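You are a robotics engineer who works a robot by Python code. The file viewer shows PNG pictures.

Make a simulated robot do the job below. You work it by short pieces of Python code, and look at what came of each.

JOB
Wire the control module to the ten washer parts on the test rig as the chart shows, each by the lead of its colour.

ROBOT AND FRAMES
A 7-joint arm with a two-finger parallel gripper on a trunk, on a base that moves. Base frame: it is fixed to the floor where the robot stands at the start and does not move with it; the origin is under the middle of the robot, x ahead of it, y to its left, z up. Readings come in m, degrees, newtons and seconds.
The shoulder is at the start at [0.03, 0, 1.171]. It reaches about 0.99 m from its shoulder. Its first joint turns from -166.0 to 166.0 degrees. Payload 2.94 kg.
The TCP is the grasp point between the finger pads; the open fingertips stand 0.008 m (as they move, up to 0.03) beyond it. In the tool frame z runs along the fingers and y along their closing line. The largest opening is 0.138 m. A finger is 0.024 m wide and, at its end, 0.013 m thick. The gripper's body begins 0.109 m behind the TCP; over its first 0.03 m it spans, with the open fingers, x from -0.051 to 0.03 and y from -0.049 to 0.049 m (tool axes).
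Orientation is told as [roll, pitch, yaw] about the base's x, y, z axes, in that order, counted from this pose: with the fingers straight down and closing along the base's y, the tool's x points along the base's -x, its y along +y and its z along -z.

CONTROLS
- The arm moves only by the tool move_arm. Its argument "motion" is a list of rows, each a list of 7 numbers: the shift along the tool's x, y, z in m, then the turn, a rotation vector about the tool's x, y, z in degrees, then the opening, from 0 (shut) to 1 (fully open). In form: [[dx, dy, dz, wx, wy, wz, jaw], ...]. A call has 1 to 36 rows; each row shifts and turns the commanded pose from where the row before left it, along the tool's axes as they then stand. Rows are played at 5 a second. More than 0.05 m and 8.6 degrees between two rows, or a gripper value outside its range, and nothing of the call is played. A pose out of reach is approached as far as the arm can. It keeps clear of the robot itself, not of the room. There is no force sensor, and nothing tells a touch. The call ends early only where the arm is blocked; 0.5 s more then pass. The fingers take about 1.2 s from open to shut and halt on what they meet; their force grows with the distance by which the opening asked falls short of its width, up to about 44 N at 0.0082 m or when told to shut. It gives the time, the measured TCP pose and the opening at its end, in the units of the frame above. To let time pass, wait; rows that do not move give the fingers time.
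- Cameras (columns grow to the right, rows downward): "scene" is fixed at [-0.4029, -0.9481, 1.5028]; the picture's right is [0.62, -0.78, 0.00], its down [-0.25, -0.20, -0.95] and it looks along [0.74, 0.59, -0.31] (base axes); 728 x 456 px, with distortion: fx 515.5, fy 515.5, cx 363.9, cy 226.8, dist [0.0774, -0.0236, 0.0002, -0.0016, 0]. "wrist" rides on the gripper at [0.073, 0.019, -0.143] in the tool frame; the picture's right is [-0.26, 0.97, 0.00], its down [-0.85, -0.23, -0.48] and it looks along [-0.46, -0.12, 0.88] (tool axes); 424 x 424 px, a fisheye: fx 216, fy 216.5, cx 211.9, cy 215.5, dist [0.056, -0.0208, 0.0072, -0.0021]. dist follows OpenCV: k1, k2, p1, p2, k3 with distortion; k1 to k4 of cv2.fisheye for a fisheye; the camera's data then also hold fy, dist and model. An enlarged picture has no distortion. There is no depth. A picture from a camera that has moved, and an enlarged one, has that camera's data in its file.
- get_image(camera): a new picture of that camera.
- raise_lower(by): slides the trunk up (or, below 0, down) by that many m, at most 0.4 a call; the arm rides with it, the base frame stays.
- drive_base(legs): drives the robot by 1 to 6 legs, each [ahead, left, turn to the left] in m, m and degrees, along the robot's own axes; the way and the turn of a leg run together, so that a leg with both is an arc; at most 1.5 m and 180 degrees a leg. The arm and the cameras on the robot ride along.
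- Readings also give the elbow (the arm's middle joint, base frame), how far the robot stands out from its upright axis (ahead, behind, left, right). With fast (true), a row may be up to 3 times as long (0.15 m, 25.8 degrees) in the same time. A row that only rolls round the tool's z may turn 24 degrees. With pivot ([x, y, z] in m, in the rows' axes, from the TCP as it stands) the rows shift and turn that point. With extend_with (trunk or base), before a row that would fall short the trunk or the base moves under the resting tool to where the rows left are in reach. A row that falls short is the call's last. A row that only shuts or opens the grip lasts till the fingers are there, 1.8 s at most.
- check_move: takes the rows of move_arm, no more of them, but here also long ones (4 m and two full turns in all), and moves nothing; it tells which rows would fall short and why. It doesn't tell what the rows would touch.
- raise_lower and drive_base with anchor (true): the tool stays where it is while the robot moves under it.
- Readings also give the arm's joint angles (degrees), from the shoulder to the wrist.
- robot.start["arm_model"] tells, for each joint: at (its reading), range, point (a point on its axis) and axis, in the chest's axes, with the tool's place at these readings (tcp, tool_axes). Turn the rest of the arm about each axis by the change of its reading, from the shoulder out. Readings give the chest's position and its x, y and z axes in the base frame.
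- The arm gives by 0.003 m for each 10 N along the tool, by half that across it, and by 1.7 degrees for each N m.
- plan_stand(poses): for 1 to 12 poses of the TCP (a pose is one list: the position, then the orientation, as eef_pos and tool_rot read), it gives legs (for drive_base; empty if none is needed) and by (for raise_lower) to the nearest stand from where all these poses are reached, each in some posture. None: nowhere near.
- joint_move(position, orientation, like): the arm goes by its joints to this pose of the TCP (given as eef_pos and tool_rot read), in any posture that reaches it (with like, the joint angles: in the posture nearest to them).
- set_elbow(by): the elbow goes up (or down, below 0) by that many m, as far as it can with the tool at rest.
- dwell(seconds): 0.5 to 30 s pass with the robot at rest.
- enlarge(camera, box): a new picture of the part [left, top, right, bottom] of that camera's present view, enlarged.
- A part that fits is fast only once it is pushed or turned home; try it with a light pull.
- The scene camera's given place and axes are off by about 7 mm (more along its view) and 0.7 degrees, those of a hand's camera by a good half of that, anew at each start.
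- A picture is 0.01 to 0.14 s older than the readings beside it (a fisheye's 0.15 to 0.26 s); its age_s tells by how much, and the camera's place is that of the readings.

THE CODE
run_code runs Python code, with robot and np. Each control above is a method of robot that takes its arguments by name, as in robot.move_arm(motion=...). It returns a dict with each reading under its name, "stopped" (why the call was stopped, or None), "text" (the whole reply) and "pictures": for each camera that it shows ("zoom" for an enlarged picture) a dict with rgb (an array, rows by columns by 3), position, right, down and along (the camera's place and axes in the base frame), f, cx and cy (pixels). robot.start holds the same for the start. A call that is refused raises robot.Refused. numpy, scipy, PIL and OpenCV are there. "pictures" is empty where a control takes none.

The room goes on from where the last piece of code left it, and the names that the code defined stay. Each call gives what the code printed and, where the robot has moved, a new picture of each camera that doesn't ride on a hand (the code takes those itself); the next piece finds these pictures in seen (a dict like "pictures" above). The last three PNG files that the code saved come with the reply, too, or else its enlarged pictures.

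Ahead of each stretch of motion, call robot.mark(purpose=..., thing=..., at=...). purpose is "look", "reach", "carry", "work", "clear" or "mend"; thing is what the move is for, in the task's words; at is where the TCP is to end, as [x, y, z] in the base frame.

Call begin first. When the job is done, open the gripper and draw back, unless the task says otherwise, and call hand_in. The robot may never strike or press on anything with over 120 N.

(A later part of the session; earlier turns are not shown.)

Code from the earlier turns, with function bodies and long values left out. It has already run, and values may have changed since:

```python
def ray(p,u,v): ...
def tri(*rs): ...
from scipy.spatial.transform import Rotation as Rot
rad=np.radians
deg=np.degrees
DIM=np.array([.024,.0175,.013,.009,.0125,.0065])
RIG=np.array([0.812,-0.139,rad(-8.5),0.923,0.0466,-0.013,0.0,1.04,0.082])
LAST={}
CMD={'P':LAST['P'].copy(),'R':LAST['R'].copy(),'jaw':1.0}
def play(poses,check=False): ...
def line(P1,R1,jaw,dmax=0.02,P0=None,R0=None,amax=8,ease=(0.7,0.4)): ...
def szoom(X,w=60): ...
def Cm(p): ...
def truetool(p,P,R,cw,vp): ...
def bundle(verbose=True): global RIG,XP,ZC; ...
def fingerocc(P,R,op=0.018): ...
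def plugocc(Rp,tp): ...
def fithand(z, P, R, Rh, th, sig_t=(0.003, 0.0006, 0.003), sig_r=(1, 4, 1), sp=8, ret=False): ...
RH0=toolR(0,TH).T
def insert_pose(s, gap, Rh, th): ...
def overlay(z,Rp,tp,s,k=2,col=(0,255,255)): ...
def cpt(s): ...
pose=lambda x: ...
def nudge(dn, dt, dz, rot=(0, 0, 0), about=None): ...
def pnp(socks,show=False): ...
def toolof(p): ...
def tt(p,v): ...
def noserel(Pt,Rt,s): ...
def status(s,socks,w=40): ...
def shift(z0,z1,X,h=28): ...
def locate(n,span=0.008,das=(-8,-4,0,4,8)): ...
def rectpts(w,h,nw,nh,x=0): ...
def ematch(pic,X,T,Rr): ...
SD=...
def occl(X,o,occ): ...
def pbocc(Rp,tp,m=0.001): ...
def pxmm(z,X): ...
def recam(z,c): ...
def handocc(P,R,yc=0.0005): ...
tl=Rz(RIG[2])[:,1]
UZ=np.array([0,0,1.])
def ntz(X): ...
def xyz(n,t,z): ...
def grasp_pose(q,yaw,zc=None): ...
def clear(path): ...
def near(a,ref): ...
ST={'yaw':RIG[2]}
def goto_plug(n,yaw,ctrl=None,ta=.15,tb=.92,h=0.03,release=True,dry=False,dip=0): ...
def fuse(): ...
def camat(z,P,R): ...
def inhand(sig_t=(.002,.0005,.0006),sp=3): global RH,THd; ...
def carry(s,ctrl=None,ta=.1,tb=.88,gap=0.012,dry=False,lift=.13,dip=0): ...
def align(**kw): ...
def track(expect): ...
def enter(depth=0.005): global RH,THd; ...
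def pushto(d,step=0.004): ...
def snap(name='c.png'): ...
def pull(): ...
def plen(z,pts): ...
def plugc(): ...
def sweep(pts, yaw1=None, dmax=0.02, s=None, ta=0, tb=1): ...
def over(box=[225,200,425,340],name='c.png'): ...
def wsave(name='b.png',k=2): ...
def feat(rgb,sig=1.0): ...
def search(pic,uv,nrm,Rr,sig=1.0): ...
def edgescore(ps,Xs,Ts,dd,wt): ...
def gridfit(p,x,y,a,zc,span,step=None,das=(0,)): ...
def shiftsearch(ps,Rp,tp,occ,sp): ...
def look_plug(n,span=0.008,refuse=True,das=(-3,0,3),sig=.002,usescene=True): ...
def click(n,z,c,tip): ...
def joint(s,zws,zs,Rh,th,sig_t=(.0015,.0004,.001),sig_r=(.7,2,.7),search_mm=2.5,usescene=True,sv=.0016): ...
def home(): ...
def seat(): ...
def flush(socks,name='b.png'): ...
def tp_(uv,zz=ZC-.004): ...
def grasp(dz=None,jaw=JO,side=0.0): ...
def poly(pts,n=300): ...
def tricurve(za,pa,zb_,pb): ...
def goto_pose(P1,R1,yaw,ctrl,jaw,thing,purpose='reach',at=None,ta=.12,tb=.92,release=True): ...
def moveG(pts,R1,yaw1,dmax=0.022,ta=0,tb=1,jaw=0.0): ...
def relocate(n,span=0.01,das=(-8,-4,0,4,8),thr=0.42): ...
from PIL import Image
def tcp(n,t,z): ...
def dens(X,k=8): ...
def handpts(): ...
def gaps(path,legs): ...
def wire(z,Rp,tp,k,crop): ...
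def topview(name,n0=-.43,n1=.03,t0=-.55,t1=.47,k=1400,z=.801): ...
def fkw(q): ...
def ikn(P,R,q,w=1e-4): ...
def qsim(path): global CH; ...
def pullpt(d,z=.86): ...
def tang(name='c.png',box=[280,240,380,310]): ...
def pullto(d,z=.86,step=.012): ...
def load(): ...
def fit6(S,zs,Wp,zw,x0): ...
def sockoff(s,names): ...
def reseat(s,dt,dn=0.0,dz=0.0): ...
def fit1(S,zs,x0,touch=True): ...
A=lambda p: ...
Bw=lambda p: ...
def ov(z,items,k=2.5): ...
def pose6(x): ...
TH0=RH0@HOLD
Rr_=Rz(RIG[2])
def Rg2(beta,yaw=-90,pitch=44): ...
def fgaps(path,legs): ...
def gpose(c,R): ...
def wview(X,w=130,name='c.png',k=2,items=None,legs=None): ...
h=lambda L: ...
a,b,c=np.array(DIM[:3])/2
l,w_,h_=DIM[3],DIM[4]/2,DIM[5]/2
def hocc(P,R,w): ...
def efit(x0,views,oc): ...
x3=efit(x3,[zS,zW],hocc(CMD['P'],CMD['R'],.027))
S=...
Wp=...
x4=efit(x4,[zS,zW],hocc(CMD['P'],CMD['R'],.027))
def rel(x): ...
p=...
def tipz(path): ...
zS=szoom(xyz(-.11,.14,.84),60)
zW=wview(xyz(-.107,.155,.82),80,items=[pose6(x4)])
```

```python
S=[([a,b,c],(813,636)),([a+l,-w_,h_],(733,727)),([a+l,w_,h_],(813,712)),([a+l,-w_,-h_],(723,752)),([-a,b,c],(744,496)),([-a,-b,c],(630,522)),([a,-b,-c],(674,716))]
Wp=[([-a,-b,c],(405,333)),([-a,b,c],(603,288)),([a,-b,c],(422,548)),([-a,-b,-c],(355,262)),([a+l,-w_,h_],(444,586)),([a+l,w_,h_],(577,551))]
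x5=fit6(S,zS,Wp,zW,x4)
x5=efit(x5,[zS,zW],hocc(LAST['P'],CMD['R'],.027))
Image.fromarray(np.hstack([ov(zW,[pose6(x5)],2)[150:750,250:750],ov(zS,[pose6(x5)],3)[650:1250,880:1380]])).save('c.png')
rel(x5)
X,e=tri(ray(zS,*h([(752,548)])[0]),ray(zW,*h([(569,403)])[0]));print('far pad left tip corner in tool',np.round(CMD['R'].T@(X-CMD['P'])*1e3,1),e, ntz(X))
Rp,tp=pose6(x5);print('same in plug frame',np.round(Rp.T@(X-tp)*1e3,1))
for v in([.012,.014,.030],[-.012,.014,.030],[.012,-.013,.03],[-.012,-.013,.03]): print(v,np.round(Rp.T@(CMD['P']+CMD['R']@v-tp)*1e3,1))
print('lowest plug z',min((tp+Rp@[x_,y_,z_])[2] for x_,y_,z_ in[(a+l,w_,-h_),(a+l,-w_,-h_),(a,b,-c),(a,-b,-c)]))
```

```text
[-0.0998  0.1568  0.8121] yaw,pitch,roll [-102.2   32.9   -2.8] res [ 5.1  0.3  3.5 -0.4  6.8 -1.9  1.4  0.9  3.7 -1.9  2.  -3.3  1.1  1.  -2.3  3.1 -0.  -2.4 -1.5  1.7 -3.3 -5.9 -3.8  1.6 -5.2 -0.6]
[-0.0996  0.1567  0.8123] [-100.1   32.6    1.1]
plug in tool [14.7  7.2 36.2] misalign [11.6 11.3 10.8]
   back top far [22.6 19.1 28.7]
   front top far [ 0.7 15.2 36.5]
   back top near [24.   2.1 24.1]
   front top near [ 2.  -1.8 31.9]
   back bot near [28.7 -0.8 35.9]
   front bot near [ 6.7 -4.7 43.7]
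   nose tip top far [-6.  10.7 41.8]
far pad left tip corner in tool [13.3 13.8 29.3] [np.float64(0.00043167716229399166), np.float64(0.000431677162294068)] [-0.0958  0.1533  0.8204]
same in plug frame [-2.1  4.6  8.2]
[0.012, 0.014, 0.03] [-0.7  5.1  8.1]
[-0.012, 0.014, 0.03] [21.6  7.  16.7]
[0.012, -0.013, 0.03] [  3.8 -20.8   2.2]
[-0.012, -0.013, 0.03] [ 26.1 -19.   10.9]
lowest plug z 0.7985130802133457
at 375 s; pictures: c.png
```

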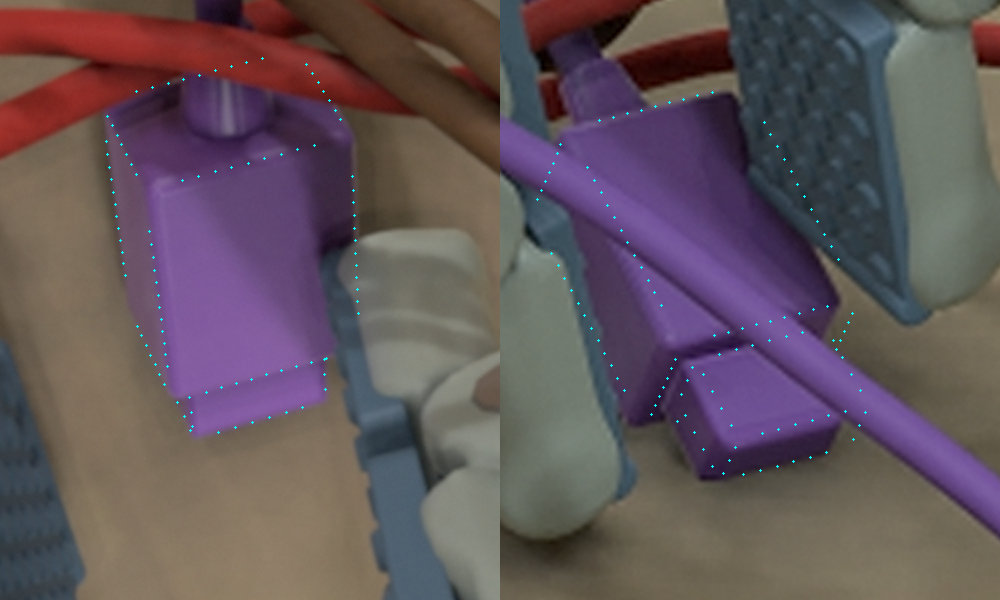

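```python
p=[(*gpose(xyz(-.1095,.1345,.8125),Rg2(17,-100,40)),.205),(*gpose(xyz(-.1065,.1295,.8105),Rg2(15,-101,40)),.205),(*gpose(xyz(-.1045,.1285,.8085),Rg2(13,-102,40)),.205)]
tipz(p);clear(p)
for P,R,_ in p: print(np.round(Rp.T@(P+R@[.012,.014,.030]-tp)*1e3,1),np.round(Rp.T@(P+R@[.012,-.013,.030]-tp)*1e3,1))
play(p);ST['yaw']=RIG[2]+rad(-102)
zS=szoom(xyz(-.105,.14,.835),60);Image.fromarray(ov(zS,[pose6(x5)],2)).save('b.png')
zW=wview(xyz(-.10,.15,.815),90,items=[pose6(x5)])
```

```text
tip min z 0.8061
tip min z 0.8048
tip min z 0.8036
max n, min z {'wrist': (np.float64(-0.121), np.float64(1.038)), 'body': (np.float64(-0.086), np.float64(0.911)), 'cam': (np.float64(-0.091), np.float64(0.978)), 'tip': (np.float64(-0.083), np.float64(0.794))}
[ 6.   6.4 12.7] [ 10.  -19.6   6.6]
[11.2 10.7 13. ] [ 14.4 -15.5   7.5]
[13.2 13.2 11.4] [ 15.5 -13.2   6.3]
t 378.4 pos [0.7243, 0.0057, 0.8386] rot [13.0, 10.4, -109.0] open 0.027 q [-11.9, 44.1, -13.0, 97.6, 31.6, 26.1, 87.0] chest [0.1013, -0.0401, 1.1118]  
  rows 3 err mm [0.9 0.2 0.1] deg [-0.1 -0.   0.2]
at 378 s; pictures: scene, b.png, c.png
```

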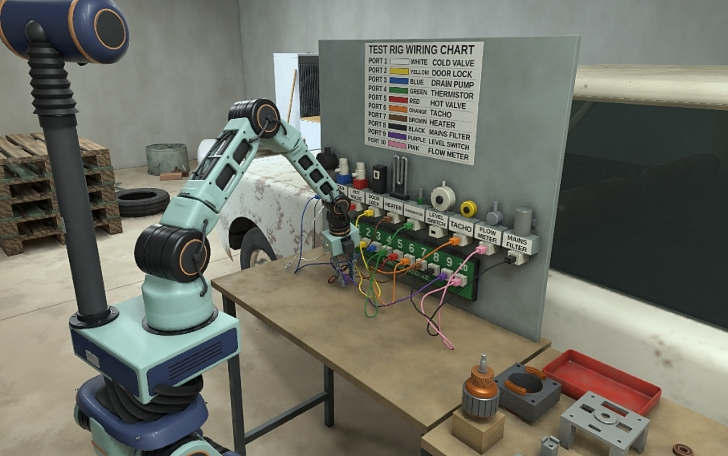

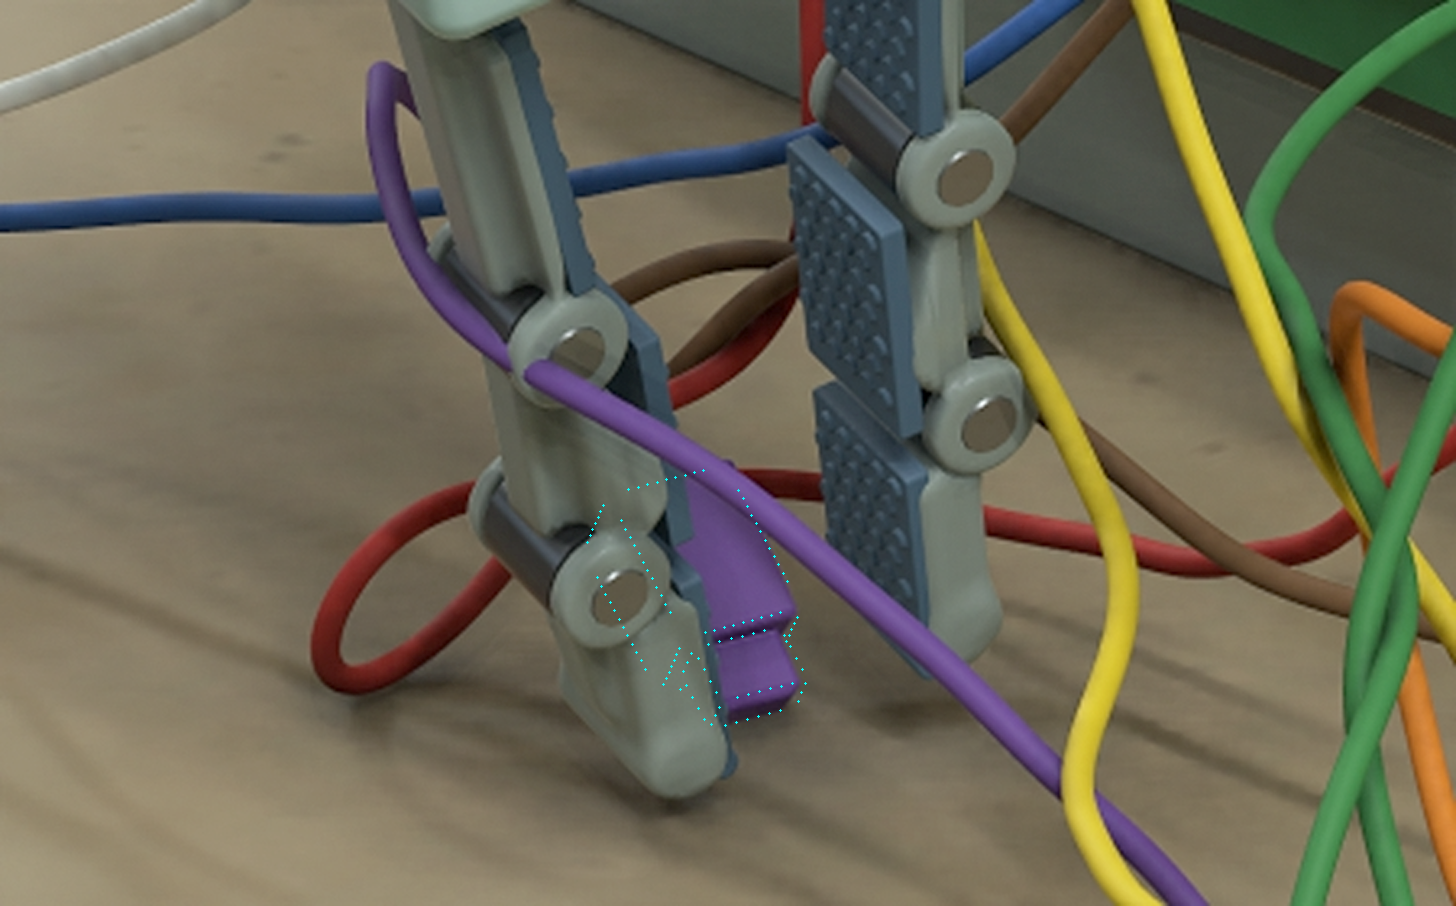

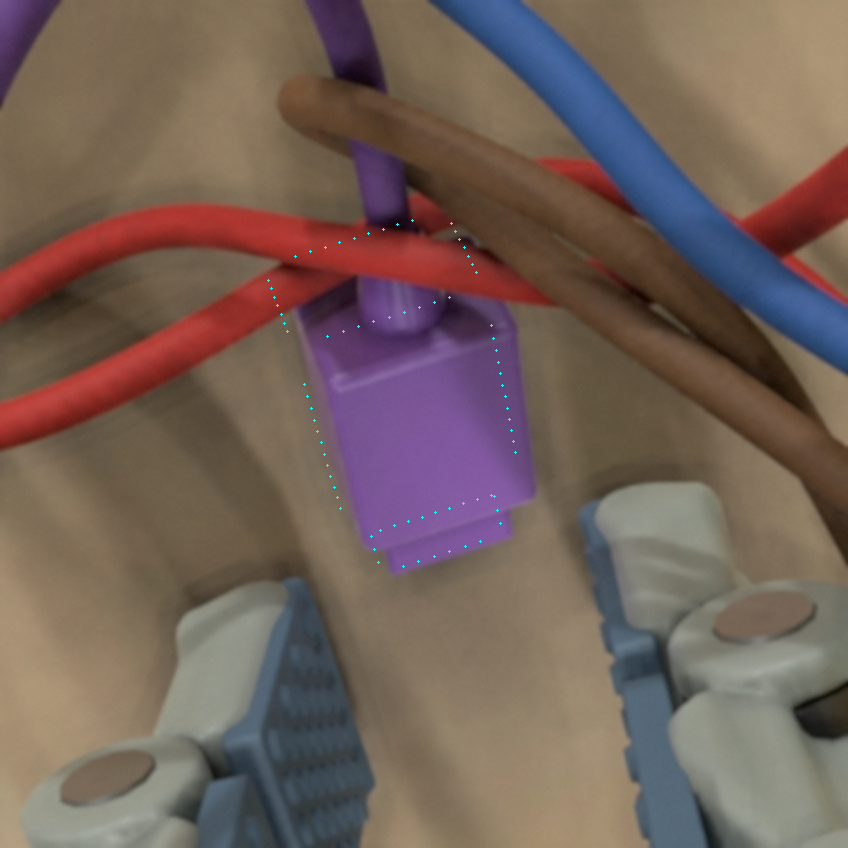

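```python
S=[([a,b,c],(795,612)),([a+l,w_,h_],(798,688)),([a+l,w_,-h_],(788,709)),([-a,b,c],(732,460))]
Wp=[([-a,-b,c],(336,386)),([-a,b,c],(516,328)),([a,-b,c],(366,550)),([a,b,c],(537,497)),([-a,-b,-c],(296,312)),([a+l,-w_,h_],(391,576)),([a+l,w_,h_],(513,538))]
x6=fit6(S,zS,Wp,zW,x5)
x6=efit(x6,[zS,zW],hocc(LAST['P'],CMD['R'],.027))
Image.fromarray(np.hstack([ov(zW,[pose6(x6)],2)[150:750,200:700],ov(zS,[pose6(x6)],3)[600:1200,880:1380]])).save('c.png')
rel(x6);Rp,tp=pose6(x6);print(np.round(Rr_.T@Rp@RH0.T,3))
for be,y_,pi_ in[(8,-100,40),(6,-100,40),(8,-98,40),(8,-102,40),(4,-100,40)]:
    print(be,y_,pi_,np.round(deg(Rot.from_matrix(Rp.T@Rg2(be,y_,pi_)@RH0).as_rotvec()),1))
```

```text
[-0.0994  0.1544  0.8146] yaw,pitch,roll [-102.3   42.    -5.6] res [ 8.9  0.9  6.4 -0.5  1.8 -0.2  8.6 -2.4 -2.6  3.7  0.9 -1.6  0.   4.5 -2.1 -0.8 -7.7 -8.2 -2.2  1.5 -4.7 -2. ]
[-0.0989  0.1544  0.8144] [-100.8   40.8    0. ]
plug in tool [26.9  1.8 30.7] misalign [10.5  1.7  7.4]
   back top far [33.7 13.  21.3]
   front top far [13.3 10.1 32.9]
   back top near [33.9 -4.2 17.4]
   front top near [13.6 -7.1 29. ]
   back bot near [40.5 -6.6 28.4]
   front bot near [20.2 -9.5 40. ]
   nose tip top far [ 7.6  6.1 39.5]
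[[ 0.185  0.982  0.029]
 [ 0.971 -0.187  0.151]
 [ 0.154  0.    -0.988]]
8 -100 40 [5.5 0.6 5.7]
6 -100 40 [4.  0.2 4.4]
8 -98 40 [4.2 0.5 7.2]
8 -102 40 [6.7 0.7 4.2]
4 -100 40 [ 2.5 -0.1  3.2]
at 378 s; pictures: c.png
```

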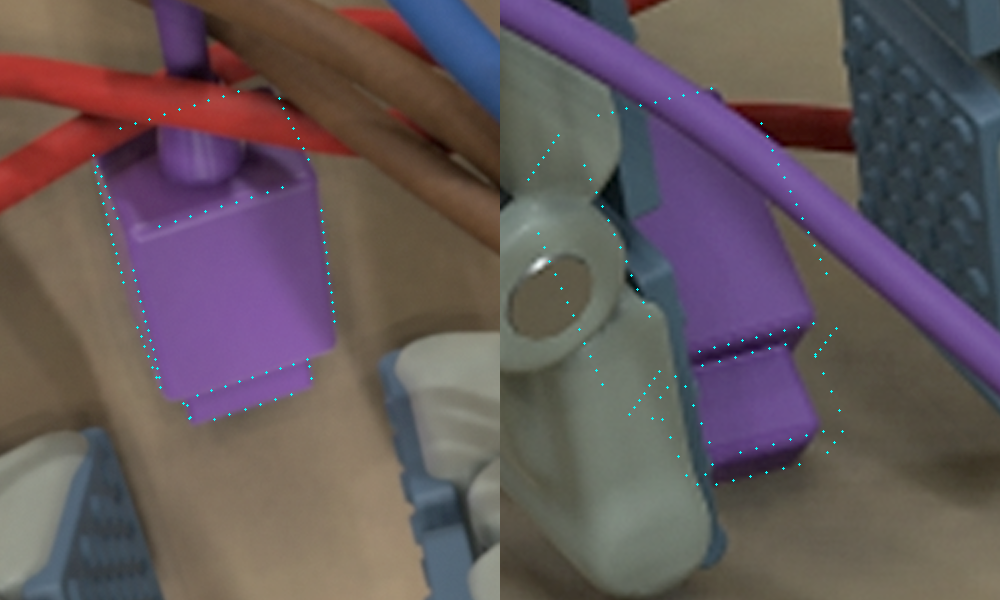

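```python
p=[(*gpose(xyz(-.1015,.1365,.808),Rg2(13,-103,40)),.205),(*gpose(xyz(-.0985,.1455,.8095),Rg2(12.5,-104,40)),.205),(*gpose(xyz(-.0965,.1515,.812),Rg2(12,-104,39)),.205),(*gpose(xyz(-.096,.1535,.813),Rg2(12,-104,39)),.205)]
tipz(p);clear(p)
for P,R,_ in p: print(np.round(Rp.T@(P+R@[.012,.014,.030]-tp)*1e3,1),np.round(Rp.T@(P+R@[.012,-.013,.030]-tp)*1e3,1))
play(p);ST['yaw']=RIG[2]+rad(-104)
zS=szoom(xyz(-.10,.15,.835),60);Image.fromarray(ov(zS,[pose6(x6)],2)).save('b.png')
zW=wview(xyz(-.097,.155,.815),80,items=[pose6(x6)])
Image.fromarray(szoom(xyz(-.08,.14,.96),130)['rgb']).save('a.png')
```

```text
tip min z 0.8031
tip min z 0.8048
tip min z 0.8077
tip min z 0.8087
max n, min z {'wrist': (np.float64(-0.108), np.float64(1.039)), 'body': (np.float64(-0.075), np.float64(0.91)), 'cam': (np.float64(-0.076), np.float64(0.978)), 'tip': (np.float64(-0.074), np.float64(0.794))}
[ 5.1 13.7  4.6] [  8.1 -12.7  -0.6]
[-2.7 15.2 -0.3] [ -0.2 -11.2  -5.6]
[-8.9 16.1 -2.8] [ -6.6 -10.3  -8. ]
[-11.1  16.2  -3.4] [ -8.8 -10.2  -8.6]
t 379.6 pos [0.7361, 0.0296, 0.8425] rot [11.8, 9.9, -111.5] open 0.027 q [-16.9, 46.2, -16.6, 93.0, 30.7, 30.2, 94.2] chest [0.1012, -0.04, 1.1118]  
  rows 4 err mm [-0.3  0.3 -0.7] deg [ 0.2 -0.   0.1]
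at 380 s; pictures: scene, b.png, c.png, a.png
```

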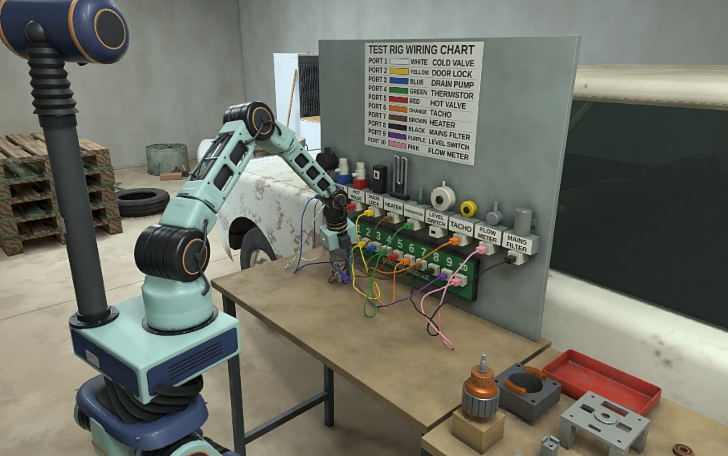

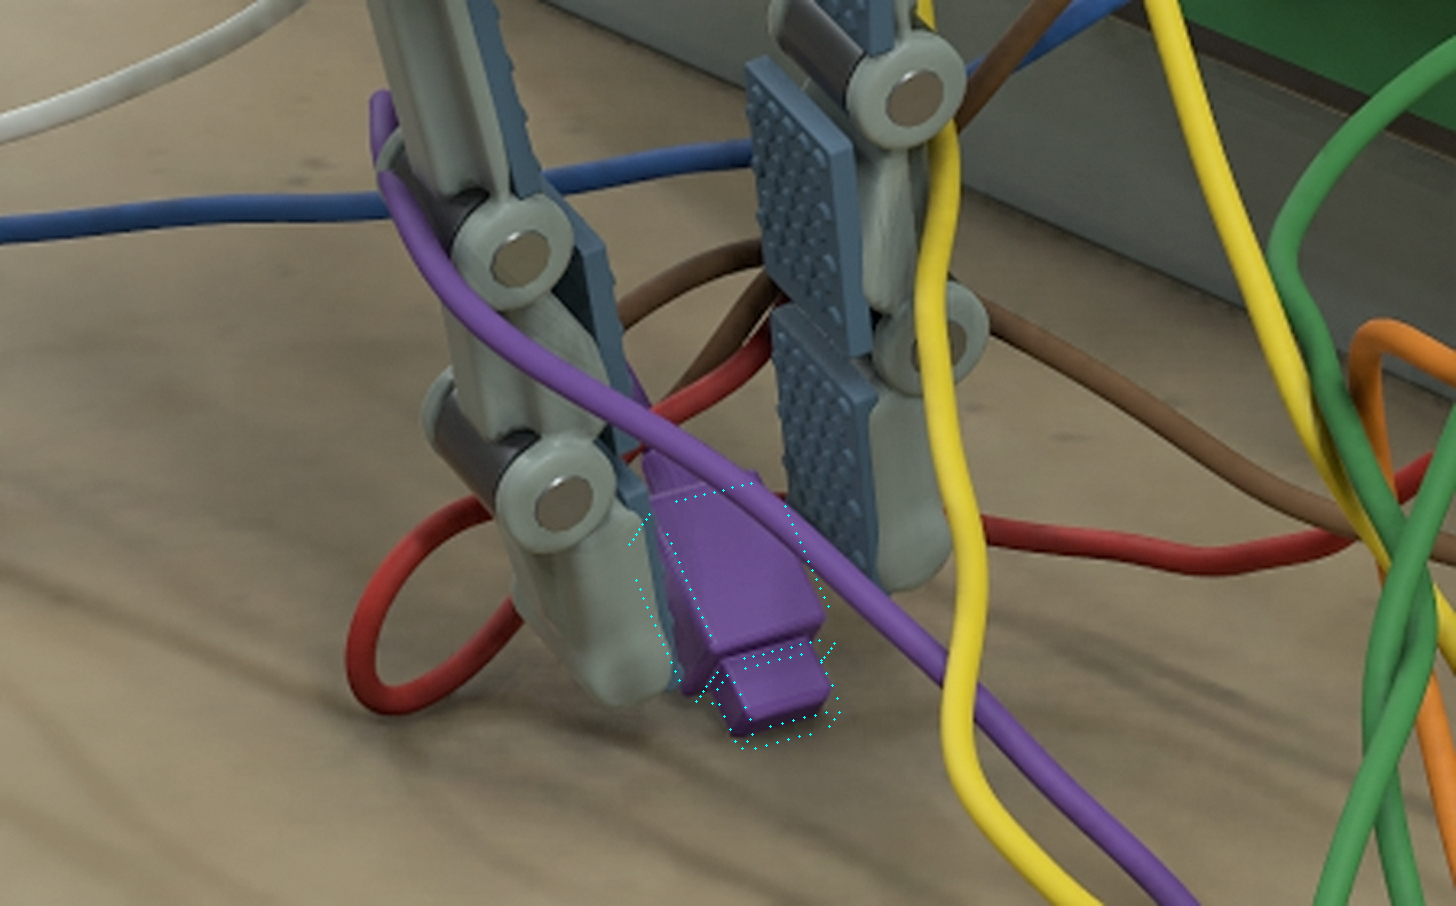

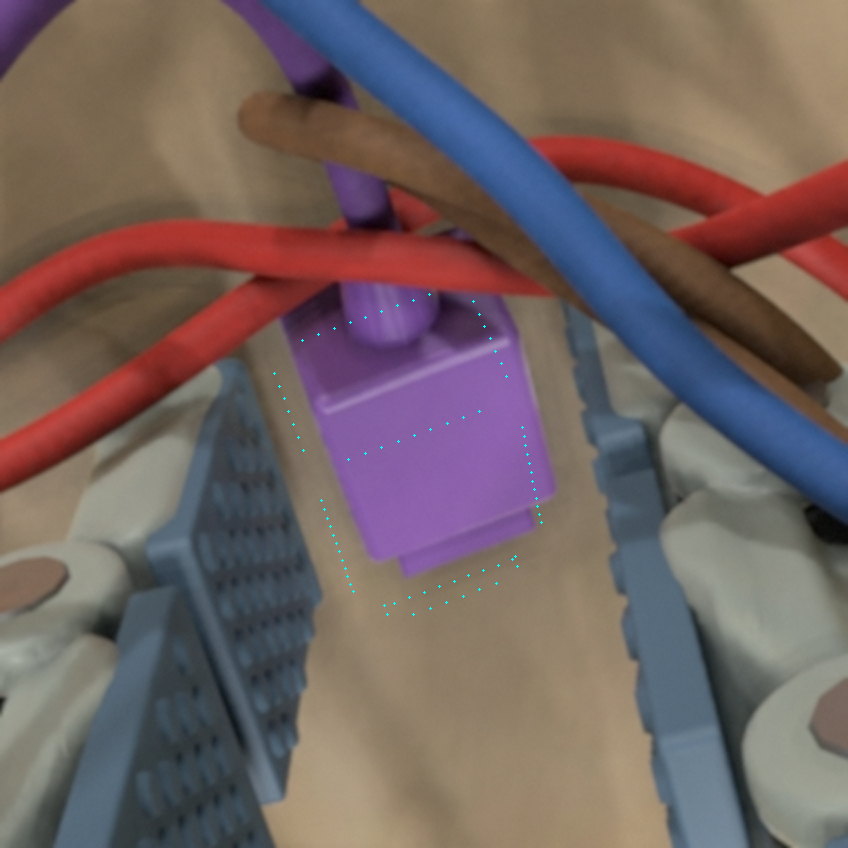

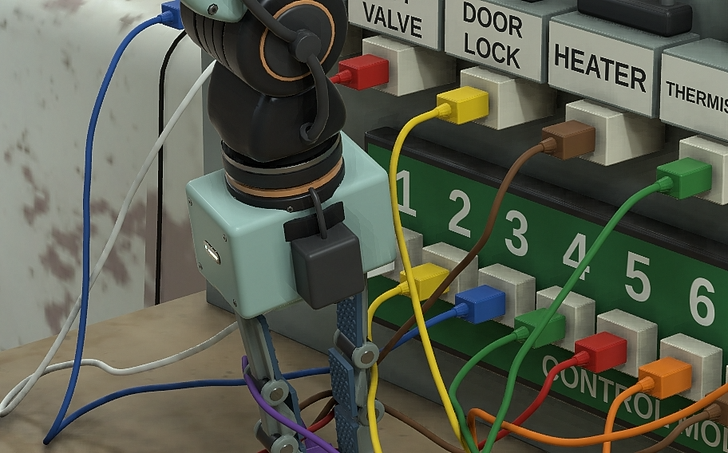

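```python
S=[([a,b,c],(824,623)),([a,-b,c],(717,652)),([a,-b,-c],(686,696)),([a+l,w_,h_],(831,688)),([a+l,-w_,h_],(746,710)),([a+l,-w_,-h_],(735,737)),([-a,b,c],(753,470))]
Wp=[([-a,-b,c],(324,410)),([-a,b,c],(517,338)),([a,-b,c],(373,562)),([a,b,c],(556,496)),([-a,-b,-c],(281,320)),([a+l,-w_,h_],(405,579)),([a+l,w_,h_],(535,530))]
x7=fit6(S,zS,Wp,zW,x6)
x7=efit(x7,[zS,zW],hocc(LAST['P'],CMD['R'],.027))
x7w=efit(x7,[zW],hocc(LAST['P'],CMD['R'],.027))
Image.fromarray(np.hstack([ov(zW,[pose6(x7w)],2)[150:750,200:700],ov(zS,[pose6(x7)],3)[600:1200,880:1380]])).save('c.png')
for x in(x7,x7w):
    rel(x);Rp,tp=pose6(x);print('HOLD now',np.round(Rp.T@(tp-CMD['P'])*1e3,1))
    for v in([.012,.014,.030],[-.012,.014,.030],[.012,-.013,.03],[-.012,-.013,.03]): print(v,np.round(Rp.T@(CMD['P']+CMD['R']@v-tp)*1e3,1))
print('nominal',[np.round(RH0.T@(np.array(v)-TH0)*1e3,1) for v in([.012,0,.03],[-.012,0,.03])])
```

```text
[-0.0963  0.158   0.8142] yaw,pitch,roll [-100.2   39.9   -1.7] res [ 7.  -1.6  2.7 -2.4  1.1 -0.7  4.3  2.4  4.4  1.6  1.5 -0.4  7.4 -2.3 -3.3  4.   1.7 -0.9 -1.3  3.8 -1.6 -0.5 -7.  -8.3 -3.3  0.7 -4.2 -1.1]
[-0.0963  0.1582  0.814 ] [-102.3   38.5   -1. ]
[-0.0959  0.1584  0.815 ] [-98.9  38.3   1.9]
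plug in tool [ 4.5 -0.7 30.9] misalign [11.2  3.2  6. ]
   back top far [11.8 10.3 21.7]
   front top far [-8.9  8.  32.8]
   back top near [11.6 -6.9 17.8]
   front top near [-9.1 -9.2 28.9]
   back bot near [17.9 -9.5 29. ]
   front bot near [ -2.8 -11.8  40.1]
   nose tip top far [-15.    4.2  39.3]
HOLD now [ 10.7   6.1 -28.7]
[0.012, 0.014, 0.03] [-8.5 14.2  0.1]
[-0.012, 0.014, 0.03] [12.6 14.  11.6]
[0.012, -0.013, 0.03] [ -5.8 -12.1  -5.3]
[-0.012, -0.013, 0.03] [ 15.2 -12.3   6.3]
plug in tool [ 4.9 -0.2 30. ] misalign [10.5  3.1  3.4]
   back top far [12.5 10.3 20.4]
   front top far [-8.2  9.  31.7]
   back top near [11.7 -7.1 17.1]
   front top near [-8.9 -8.3 28.4]
   back bot near [18.  -9.5 28.3]
   front bot near [ -2.7 -10.7  39.6]
   nose tip top far [-14.3   5.6  38.3]
HOLD now [ 10.1   5.6 -28.2]
[0.012, 0.014, 0.03] [-7.  14.3 -0.8]
[-0.012, 0.014, 0.03] [14.  13.3 10.7]
[0.012, -0.013, 0.03] [ -5.6 -12.2  -5.7]
[-0.012, -0.013, 0.03] [ 15.5 -13.2   5.8]
nominal [array([-11.1,  -0.5,  -5.3]), array([ 9.3, -0.5,  7.4])]
at 380 s; pictures: c.png
```

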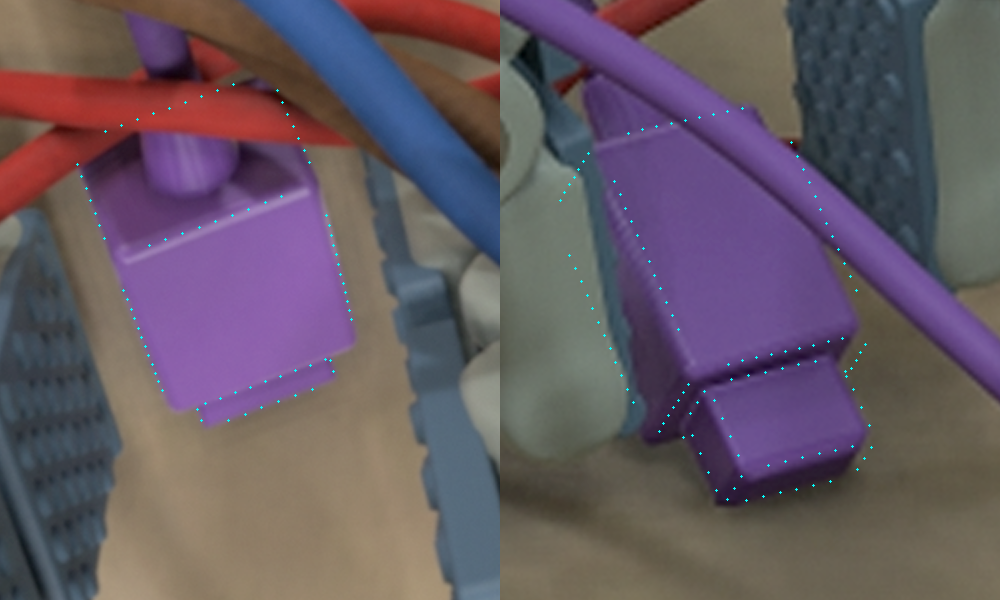

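```python
Rf=Rg2(8,-98,38);Gf=xyz(-.0955,.1595,.8142)
print(np.round(deg(Rot.from_matrix(pose6(x7)[0].T@Rf@RH0).as_rotvec()),1))
p=line(*gpose(Gf,Rf),.195,0.004,amax=3.5,ease=(1,.6));tipz(p);clear(p)
play(p);ST['yaw']=RIG[2]+rad(-98)
zS=szoom(xyz(-.10,.15,.835),60);Image.fromarray(ov(zS,[pose6(x7)],2)).save('b.png')
zW=wview(xyz(-.097,.158,.815),80,items=[pose6(x7)])
x8=efit(x7w,[zW],hocc(LAST['P'],CMD['R'],.027));rel(x8);Image.fromarray(ov(zW,[pose6(x8),(CMD['R']@RH0,plugc())][:1],2)).save('c.png')
```

```text
[4.6 0.9 8.2]
tip min z 0.8101
tip min z 0.8113
tip min z 0.8121
max n, min z {'wrist': (np.float64(-0.082), np.float64(1.048)), 'body': (np.float64(-0.059), np.float64(0.918)), 'cam': (np.float64(-0.067), np.float64(0.982)), 'tip': (np.float64(-0.073), np.float64(0.799))}
t 380.7 pos [0.7395, 0.0356, 0.8441] rot [8.0, 7.1, -106.3] open 0.027 q [-17.3, 49.0, -17.7, 86.0, 26.9, 39.1, 93.5] chest [0.1011, -0.0401, 1.1118]  
  rows 3 err mm [-1.   0.5 -0.9] deg [ 0.  -0.   0.1]
[-0.0961  0.1592  0.8149] [-98.3  38.6   0.9]
plug in tool [-0.5 -0.  30.6] misalign [5.1 0.6 5.1]
   back top far [ 5.9 10.4 20.1]
   front top far [-14.2   8.3  32.2]
   back top near [ 6.4 -7.1 17.9]
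   front top near [-13.7  -9.2  30.1]
   back bot near [13.2 -8.3 29. ]
   front bot near [ -6.9 -10.4  41.1]
   nose tip top far [-19.8   4.9  39.3]
at 381 s; pictures: scene, b.png, c.png
```

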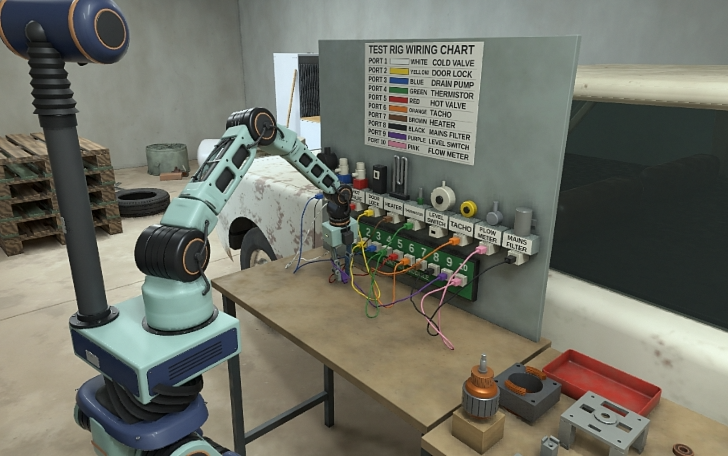

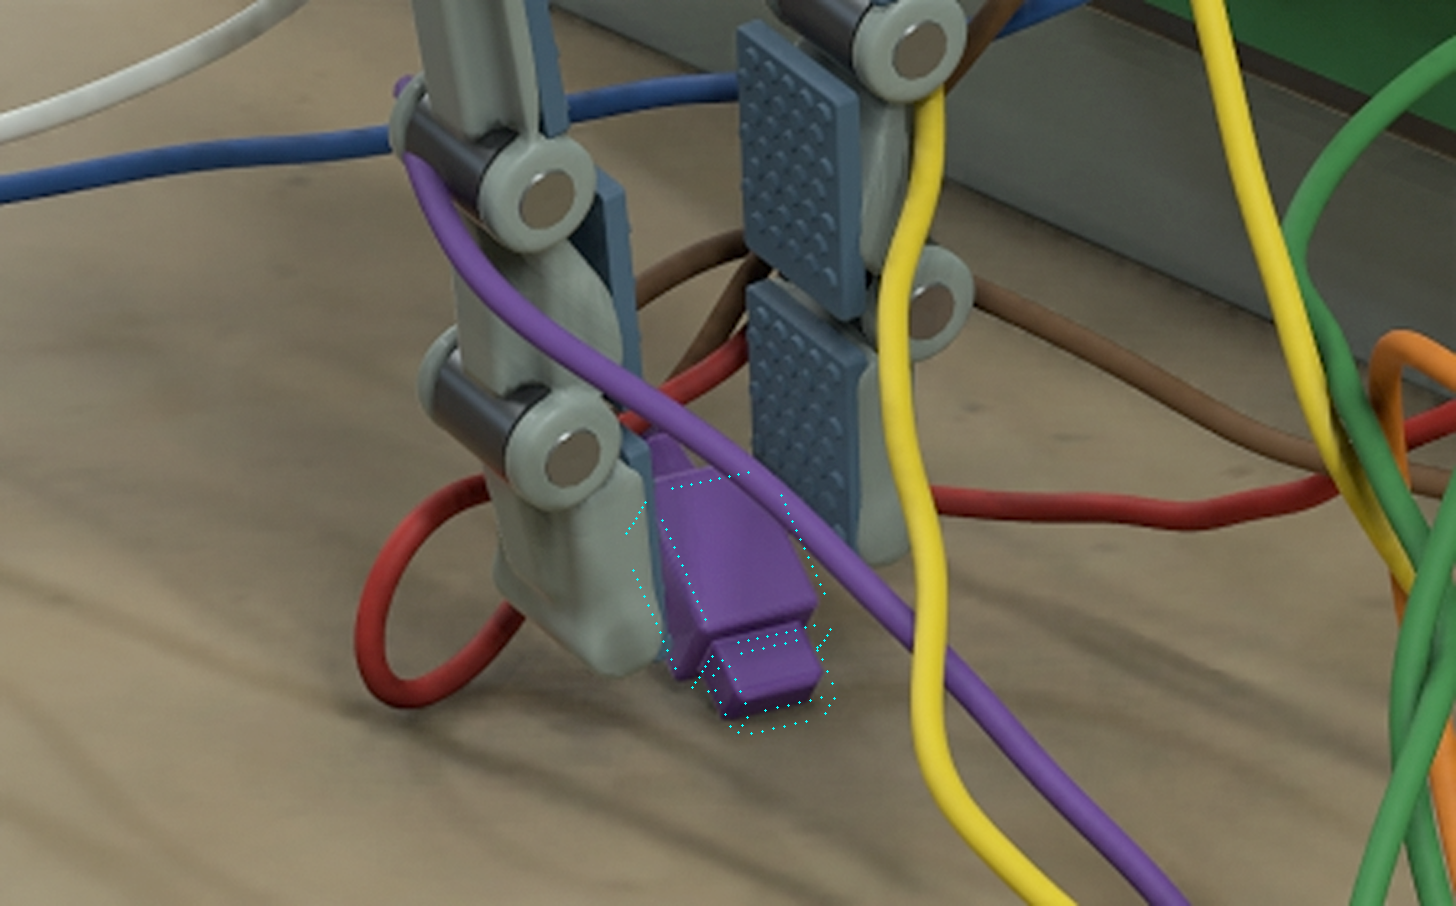

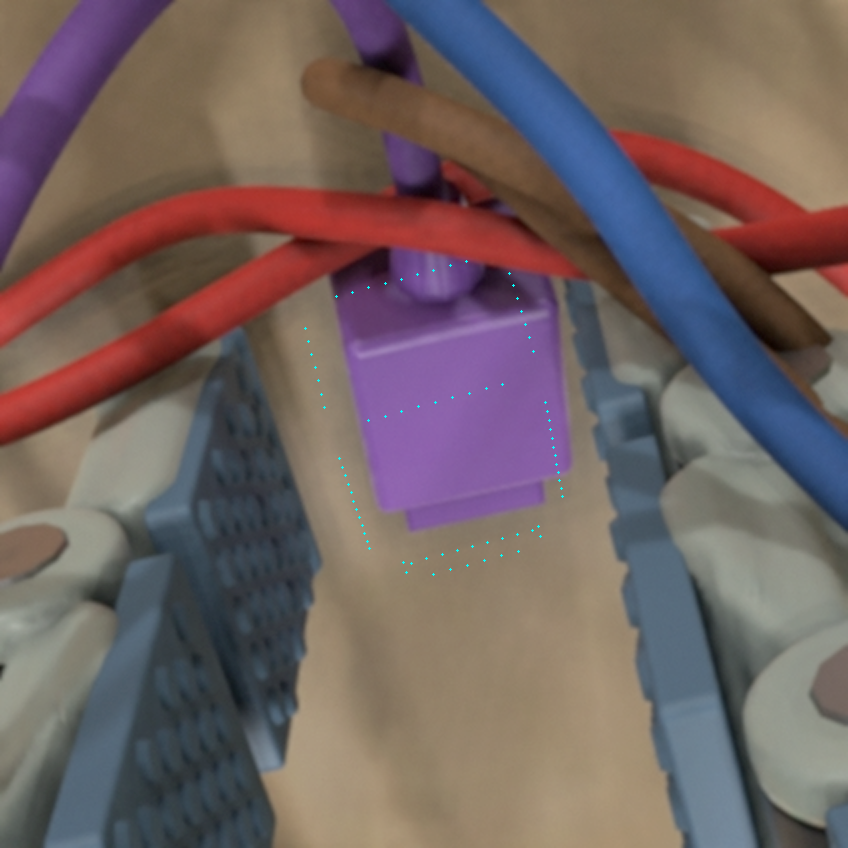

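```python
Rf=Rg2(6,-95,44);Gf=xyz(-.114,.158,.8155)
p=line(*gpose(Gf,Rf),.163,0.006,amax=3.5,ease=(1,.6));tipz(p);clear(p)
play(p);ST['yaw']=RIG[2]+rad(-95)
zS=szoom(xyz(-.11,.15,.835),60);Image.fromarray(ov(zS,[],2)).save('b.png')
zW=wview(plugc(),70,items=[(CMD['R']@RH0,plugc())])
```

```text
tip min z 0.8126
tip min z 0.8128
tip min z 0.813
tip min z 0.8131
max n, min z {'wrist': (np.float64(-0.085), np.float64(1.05)), 'body': (np.float64(-0.063), np.float64(0.92)), 'cam': (np.float64(-0.072), np.float64(0.984)), 'tip': (np.float64(-0.078), np.float64(0.801))}
t 382.0 pos [0.7214, 0.0351, 0.8458] rot [6.3, 12.4, -103.1] open 0.0218 q [-10.7, 46.3, -11.6, 90.2, 30.5, 38.2, 83.8] chest [0.1012, -0.0401, 1.1118]  
  rows 4 err mm [-1.1  1.8 -0.2] deg [-0.1 -0.2 -0.1]
at 382 s; pictures: scene, b.png, c.png
```

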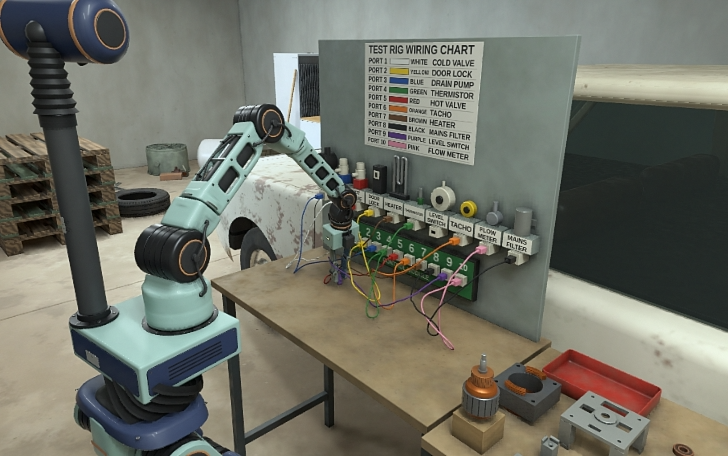

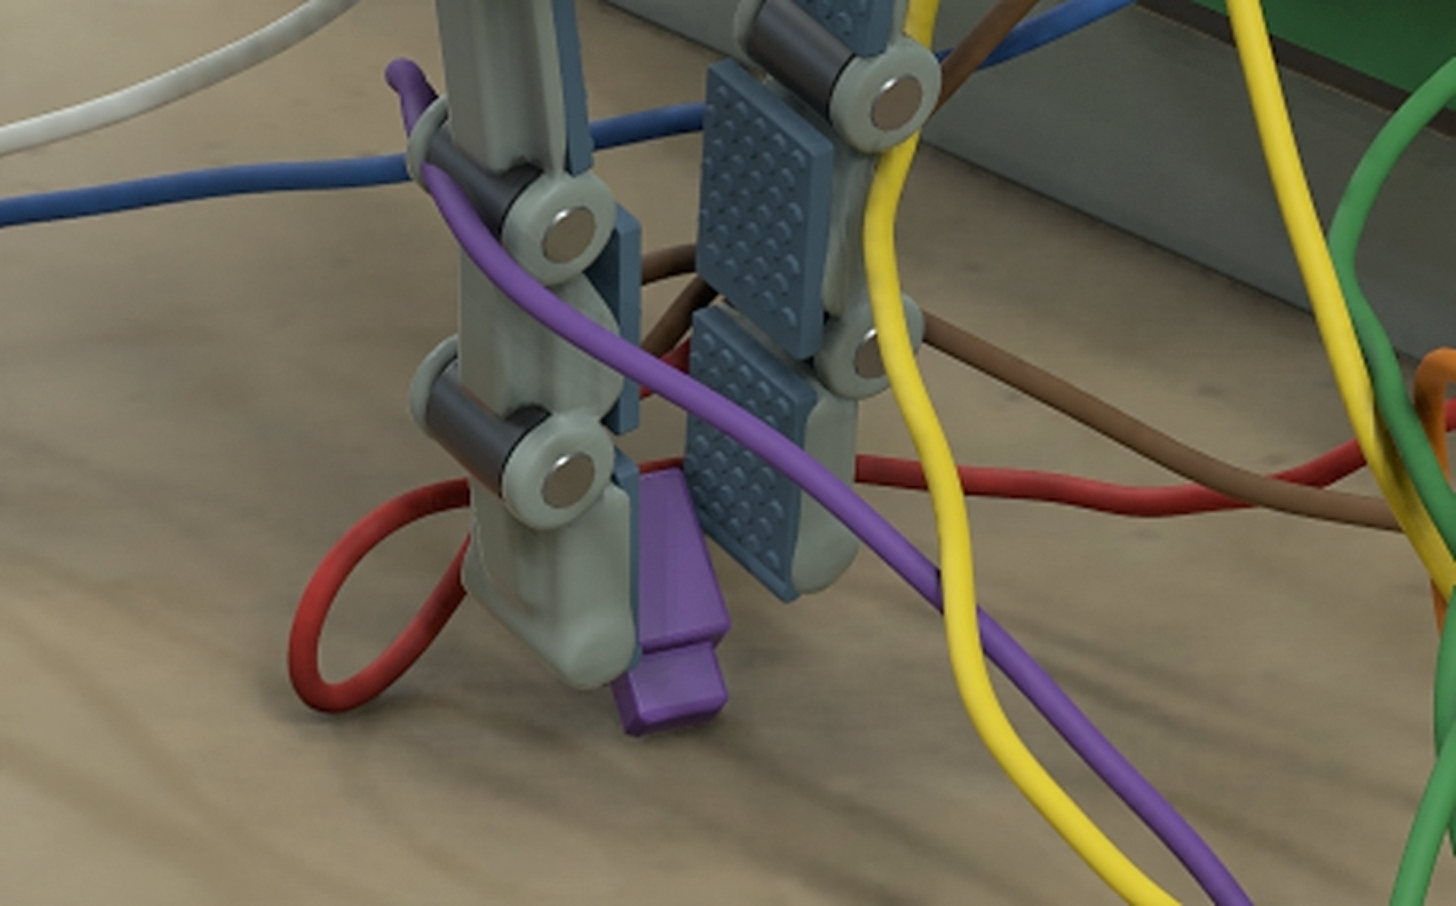

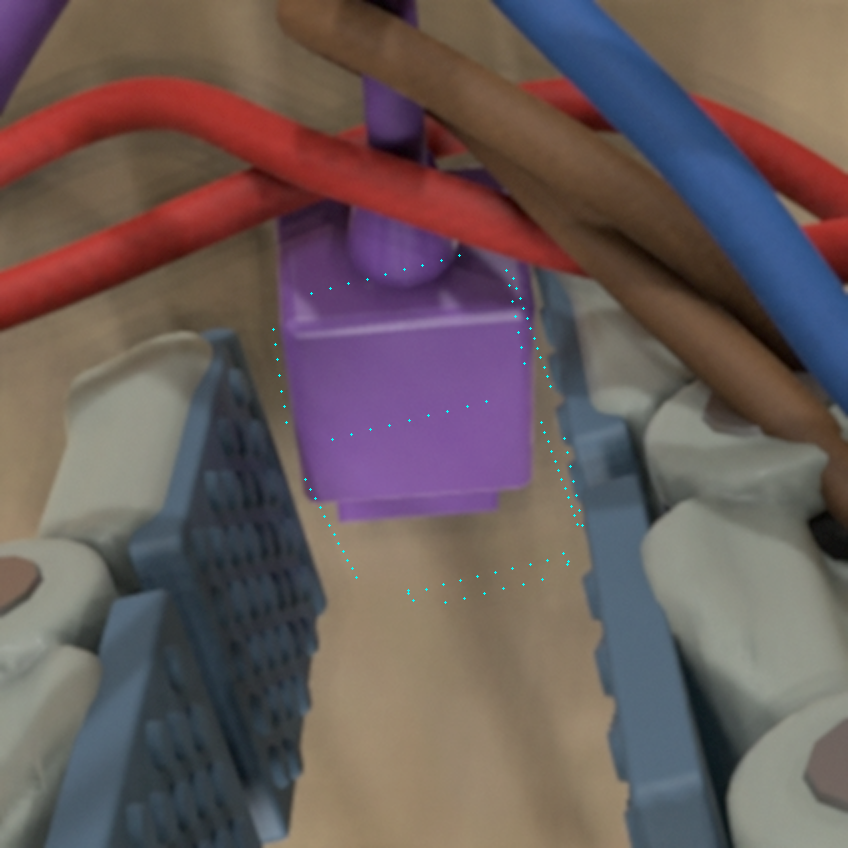

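```python
S=[([a,b,c],(728,630)),([a+l,w_,h_],(728,701)),([a+l,-w_,h_],(643,720)),([a+l,-w_,-h_],(631,737)),([-a,b,c],(682,468))]
Wp=[([-a,-b,c],(288,334)),([-a,b,c],(531,315)),([a,-b,c],(306,502)),([a,b,c],(531,486)),([-a,-b,-c],(277,212)),([a+l,-w_,h_],(339,522)),([a+l,w_,h_],(498,509))]
x9=fit6(S,zS,Wp,zW,x7)
x9w=efit(x9,[zW],hocc(LAST['P'],CMD['R'],.022))
Image.fromarray(np.hstack([ov(zW,[pose6(x9w)],2)[100:700,200:700],ov(zS,[pose6(x9)],3)[600:1200,780:1280]])).save('c.png')
for x in(x9,x9w):
    rel(x);Rp,tp=pose6(x)
    for v in([.012,.011,.030],[-.012,.011,.030],[.012,-.011,.03],[-.012,-.011,.03]): print(v,np.round(Rp.T@(CMD['P']+CMD['R']@v-tp)*1e3,1))
print(SD,DIM)
Image.fromarray(szoom(xyz(-.12,.17,.87),110)['rgb']).save('b.png')
z2=wview(plugc()+tl*.02+UZ*.02,170,name='a.png')
```

```text
[-0.1138  0.1649  0.8154] yaw,pitch,roll [-105.8   47.    -1.7] res [  7.5   0.2   4.7   0.9   2.9  -0.    1.3  -0.4   5.3  -0.8  -2.1   3.9   1.5   0.6  -1.    3.3  -1.4  -0.5  -4.2 -10.   -1.9   0.3  -2.6  -1.5]
[-0.1138  0.1644  0.8133] [-104.7   46.5    1.5]
plug in tool [ 6.5  0.1 32.9] misalign [-1.8 -2.1 11.7]
   back top far [10.8 10.9 21.7]
   front top far [-8.3  6.1 34.8]
   back top near [14.1 -6.4 20.2]
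   front top near [ -5.  -11.2  33.3]
   back bot near [21.4 -6.  31.1]
   front bot near [  2.3 -10.7  44.1]
   nose tip top far [-13.    2.2  42.1]
[0.012, 0.011, 0.03] [-8.2  9.4 -1. ]
[-0.012, 0.011, 0.03] [11.2 13.9 12.4]
[0.012, -0.011, 0.03] [ -3.8 -12.1  -0.2]
[-0.012, -0.011, 0.03] [15.6 -7.6 13.1]
plug in tool [ 5.5 -0.  34.8] misalign [-4.3 -1.3 11.1]
   back top far [ 9.9 10.3 23.3]
   front top far [-9.4  5.8 36.2]
   back top near [13.4 -6.9 22.6]
   front top near [ -5.9 -11.4  35.4]
   back bot near [20.5 -5.9 33.5]
   front bot near [  1.2 -10.4  46.4]
   nose tip top far [-14.2   2.1  43.6]
[0.012, 0.011, 0.03] [-10.    9.3  -0.3]
[-0.012, 0.011, 0.03] [ 9.6 14.1 12.7]
[0.012, -0.011, 0.03] [ -5.8 -12.2   1.4]
[-0.012, -0.011, 0.03] [13.8 -7.4 14.4]
[0.0305 0.0265 0.0144 0.0084] [0.0236 0.0177 0.013  0.0087 0.013  0.0063]
at 382 s; pictures: c.png, b.png, a.png
```

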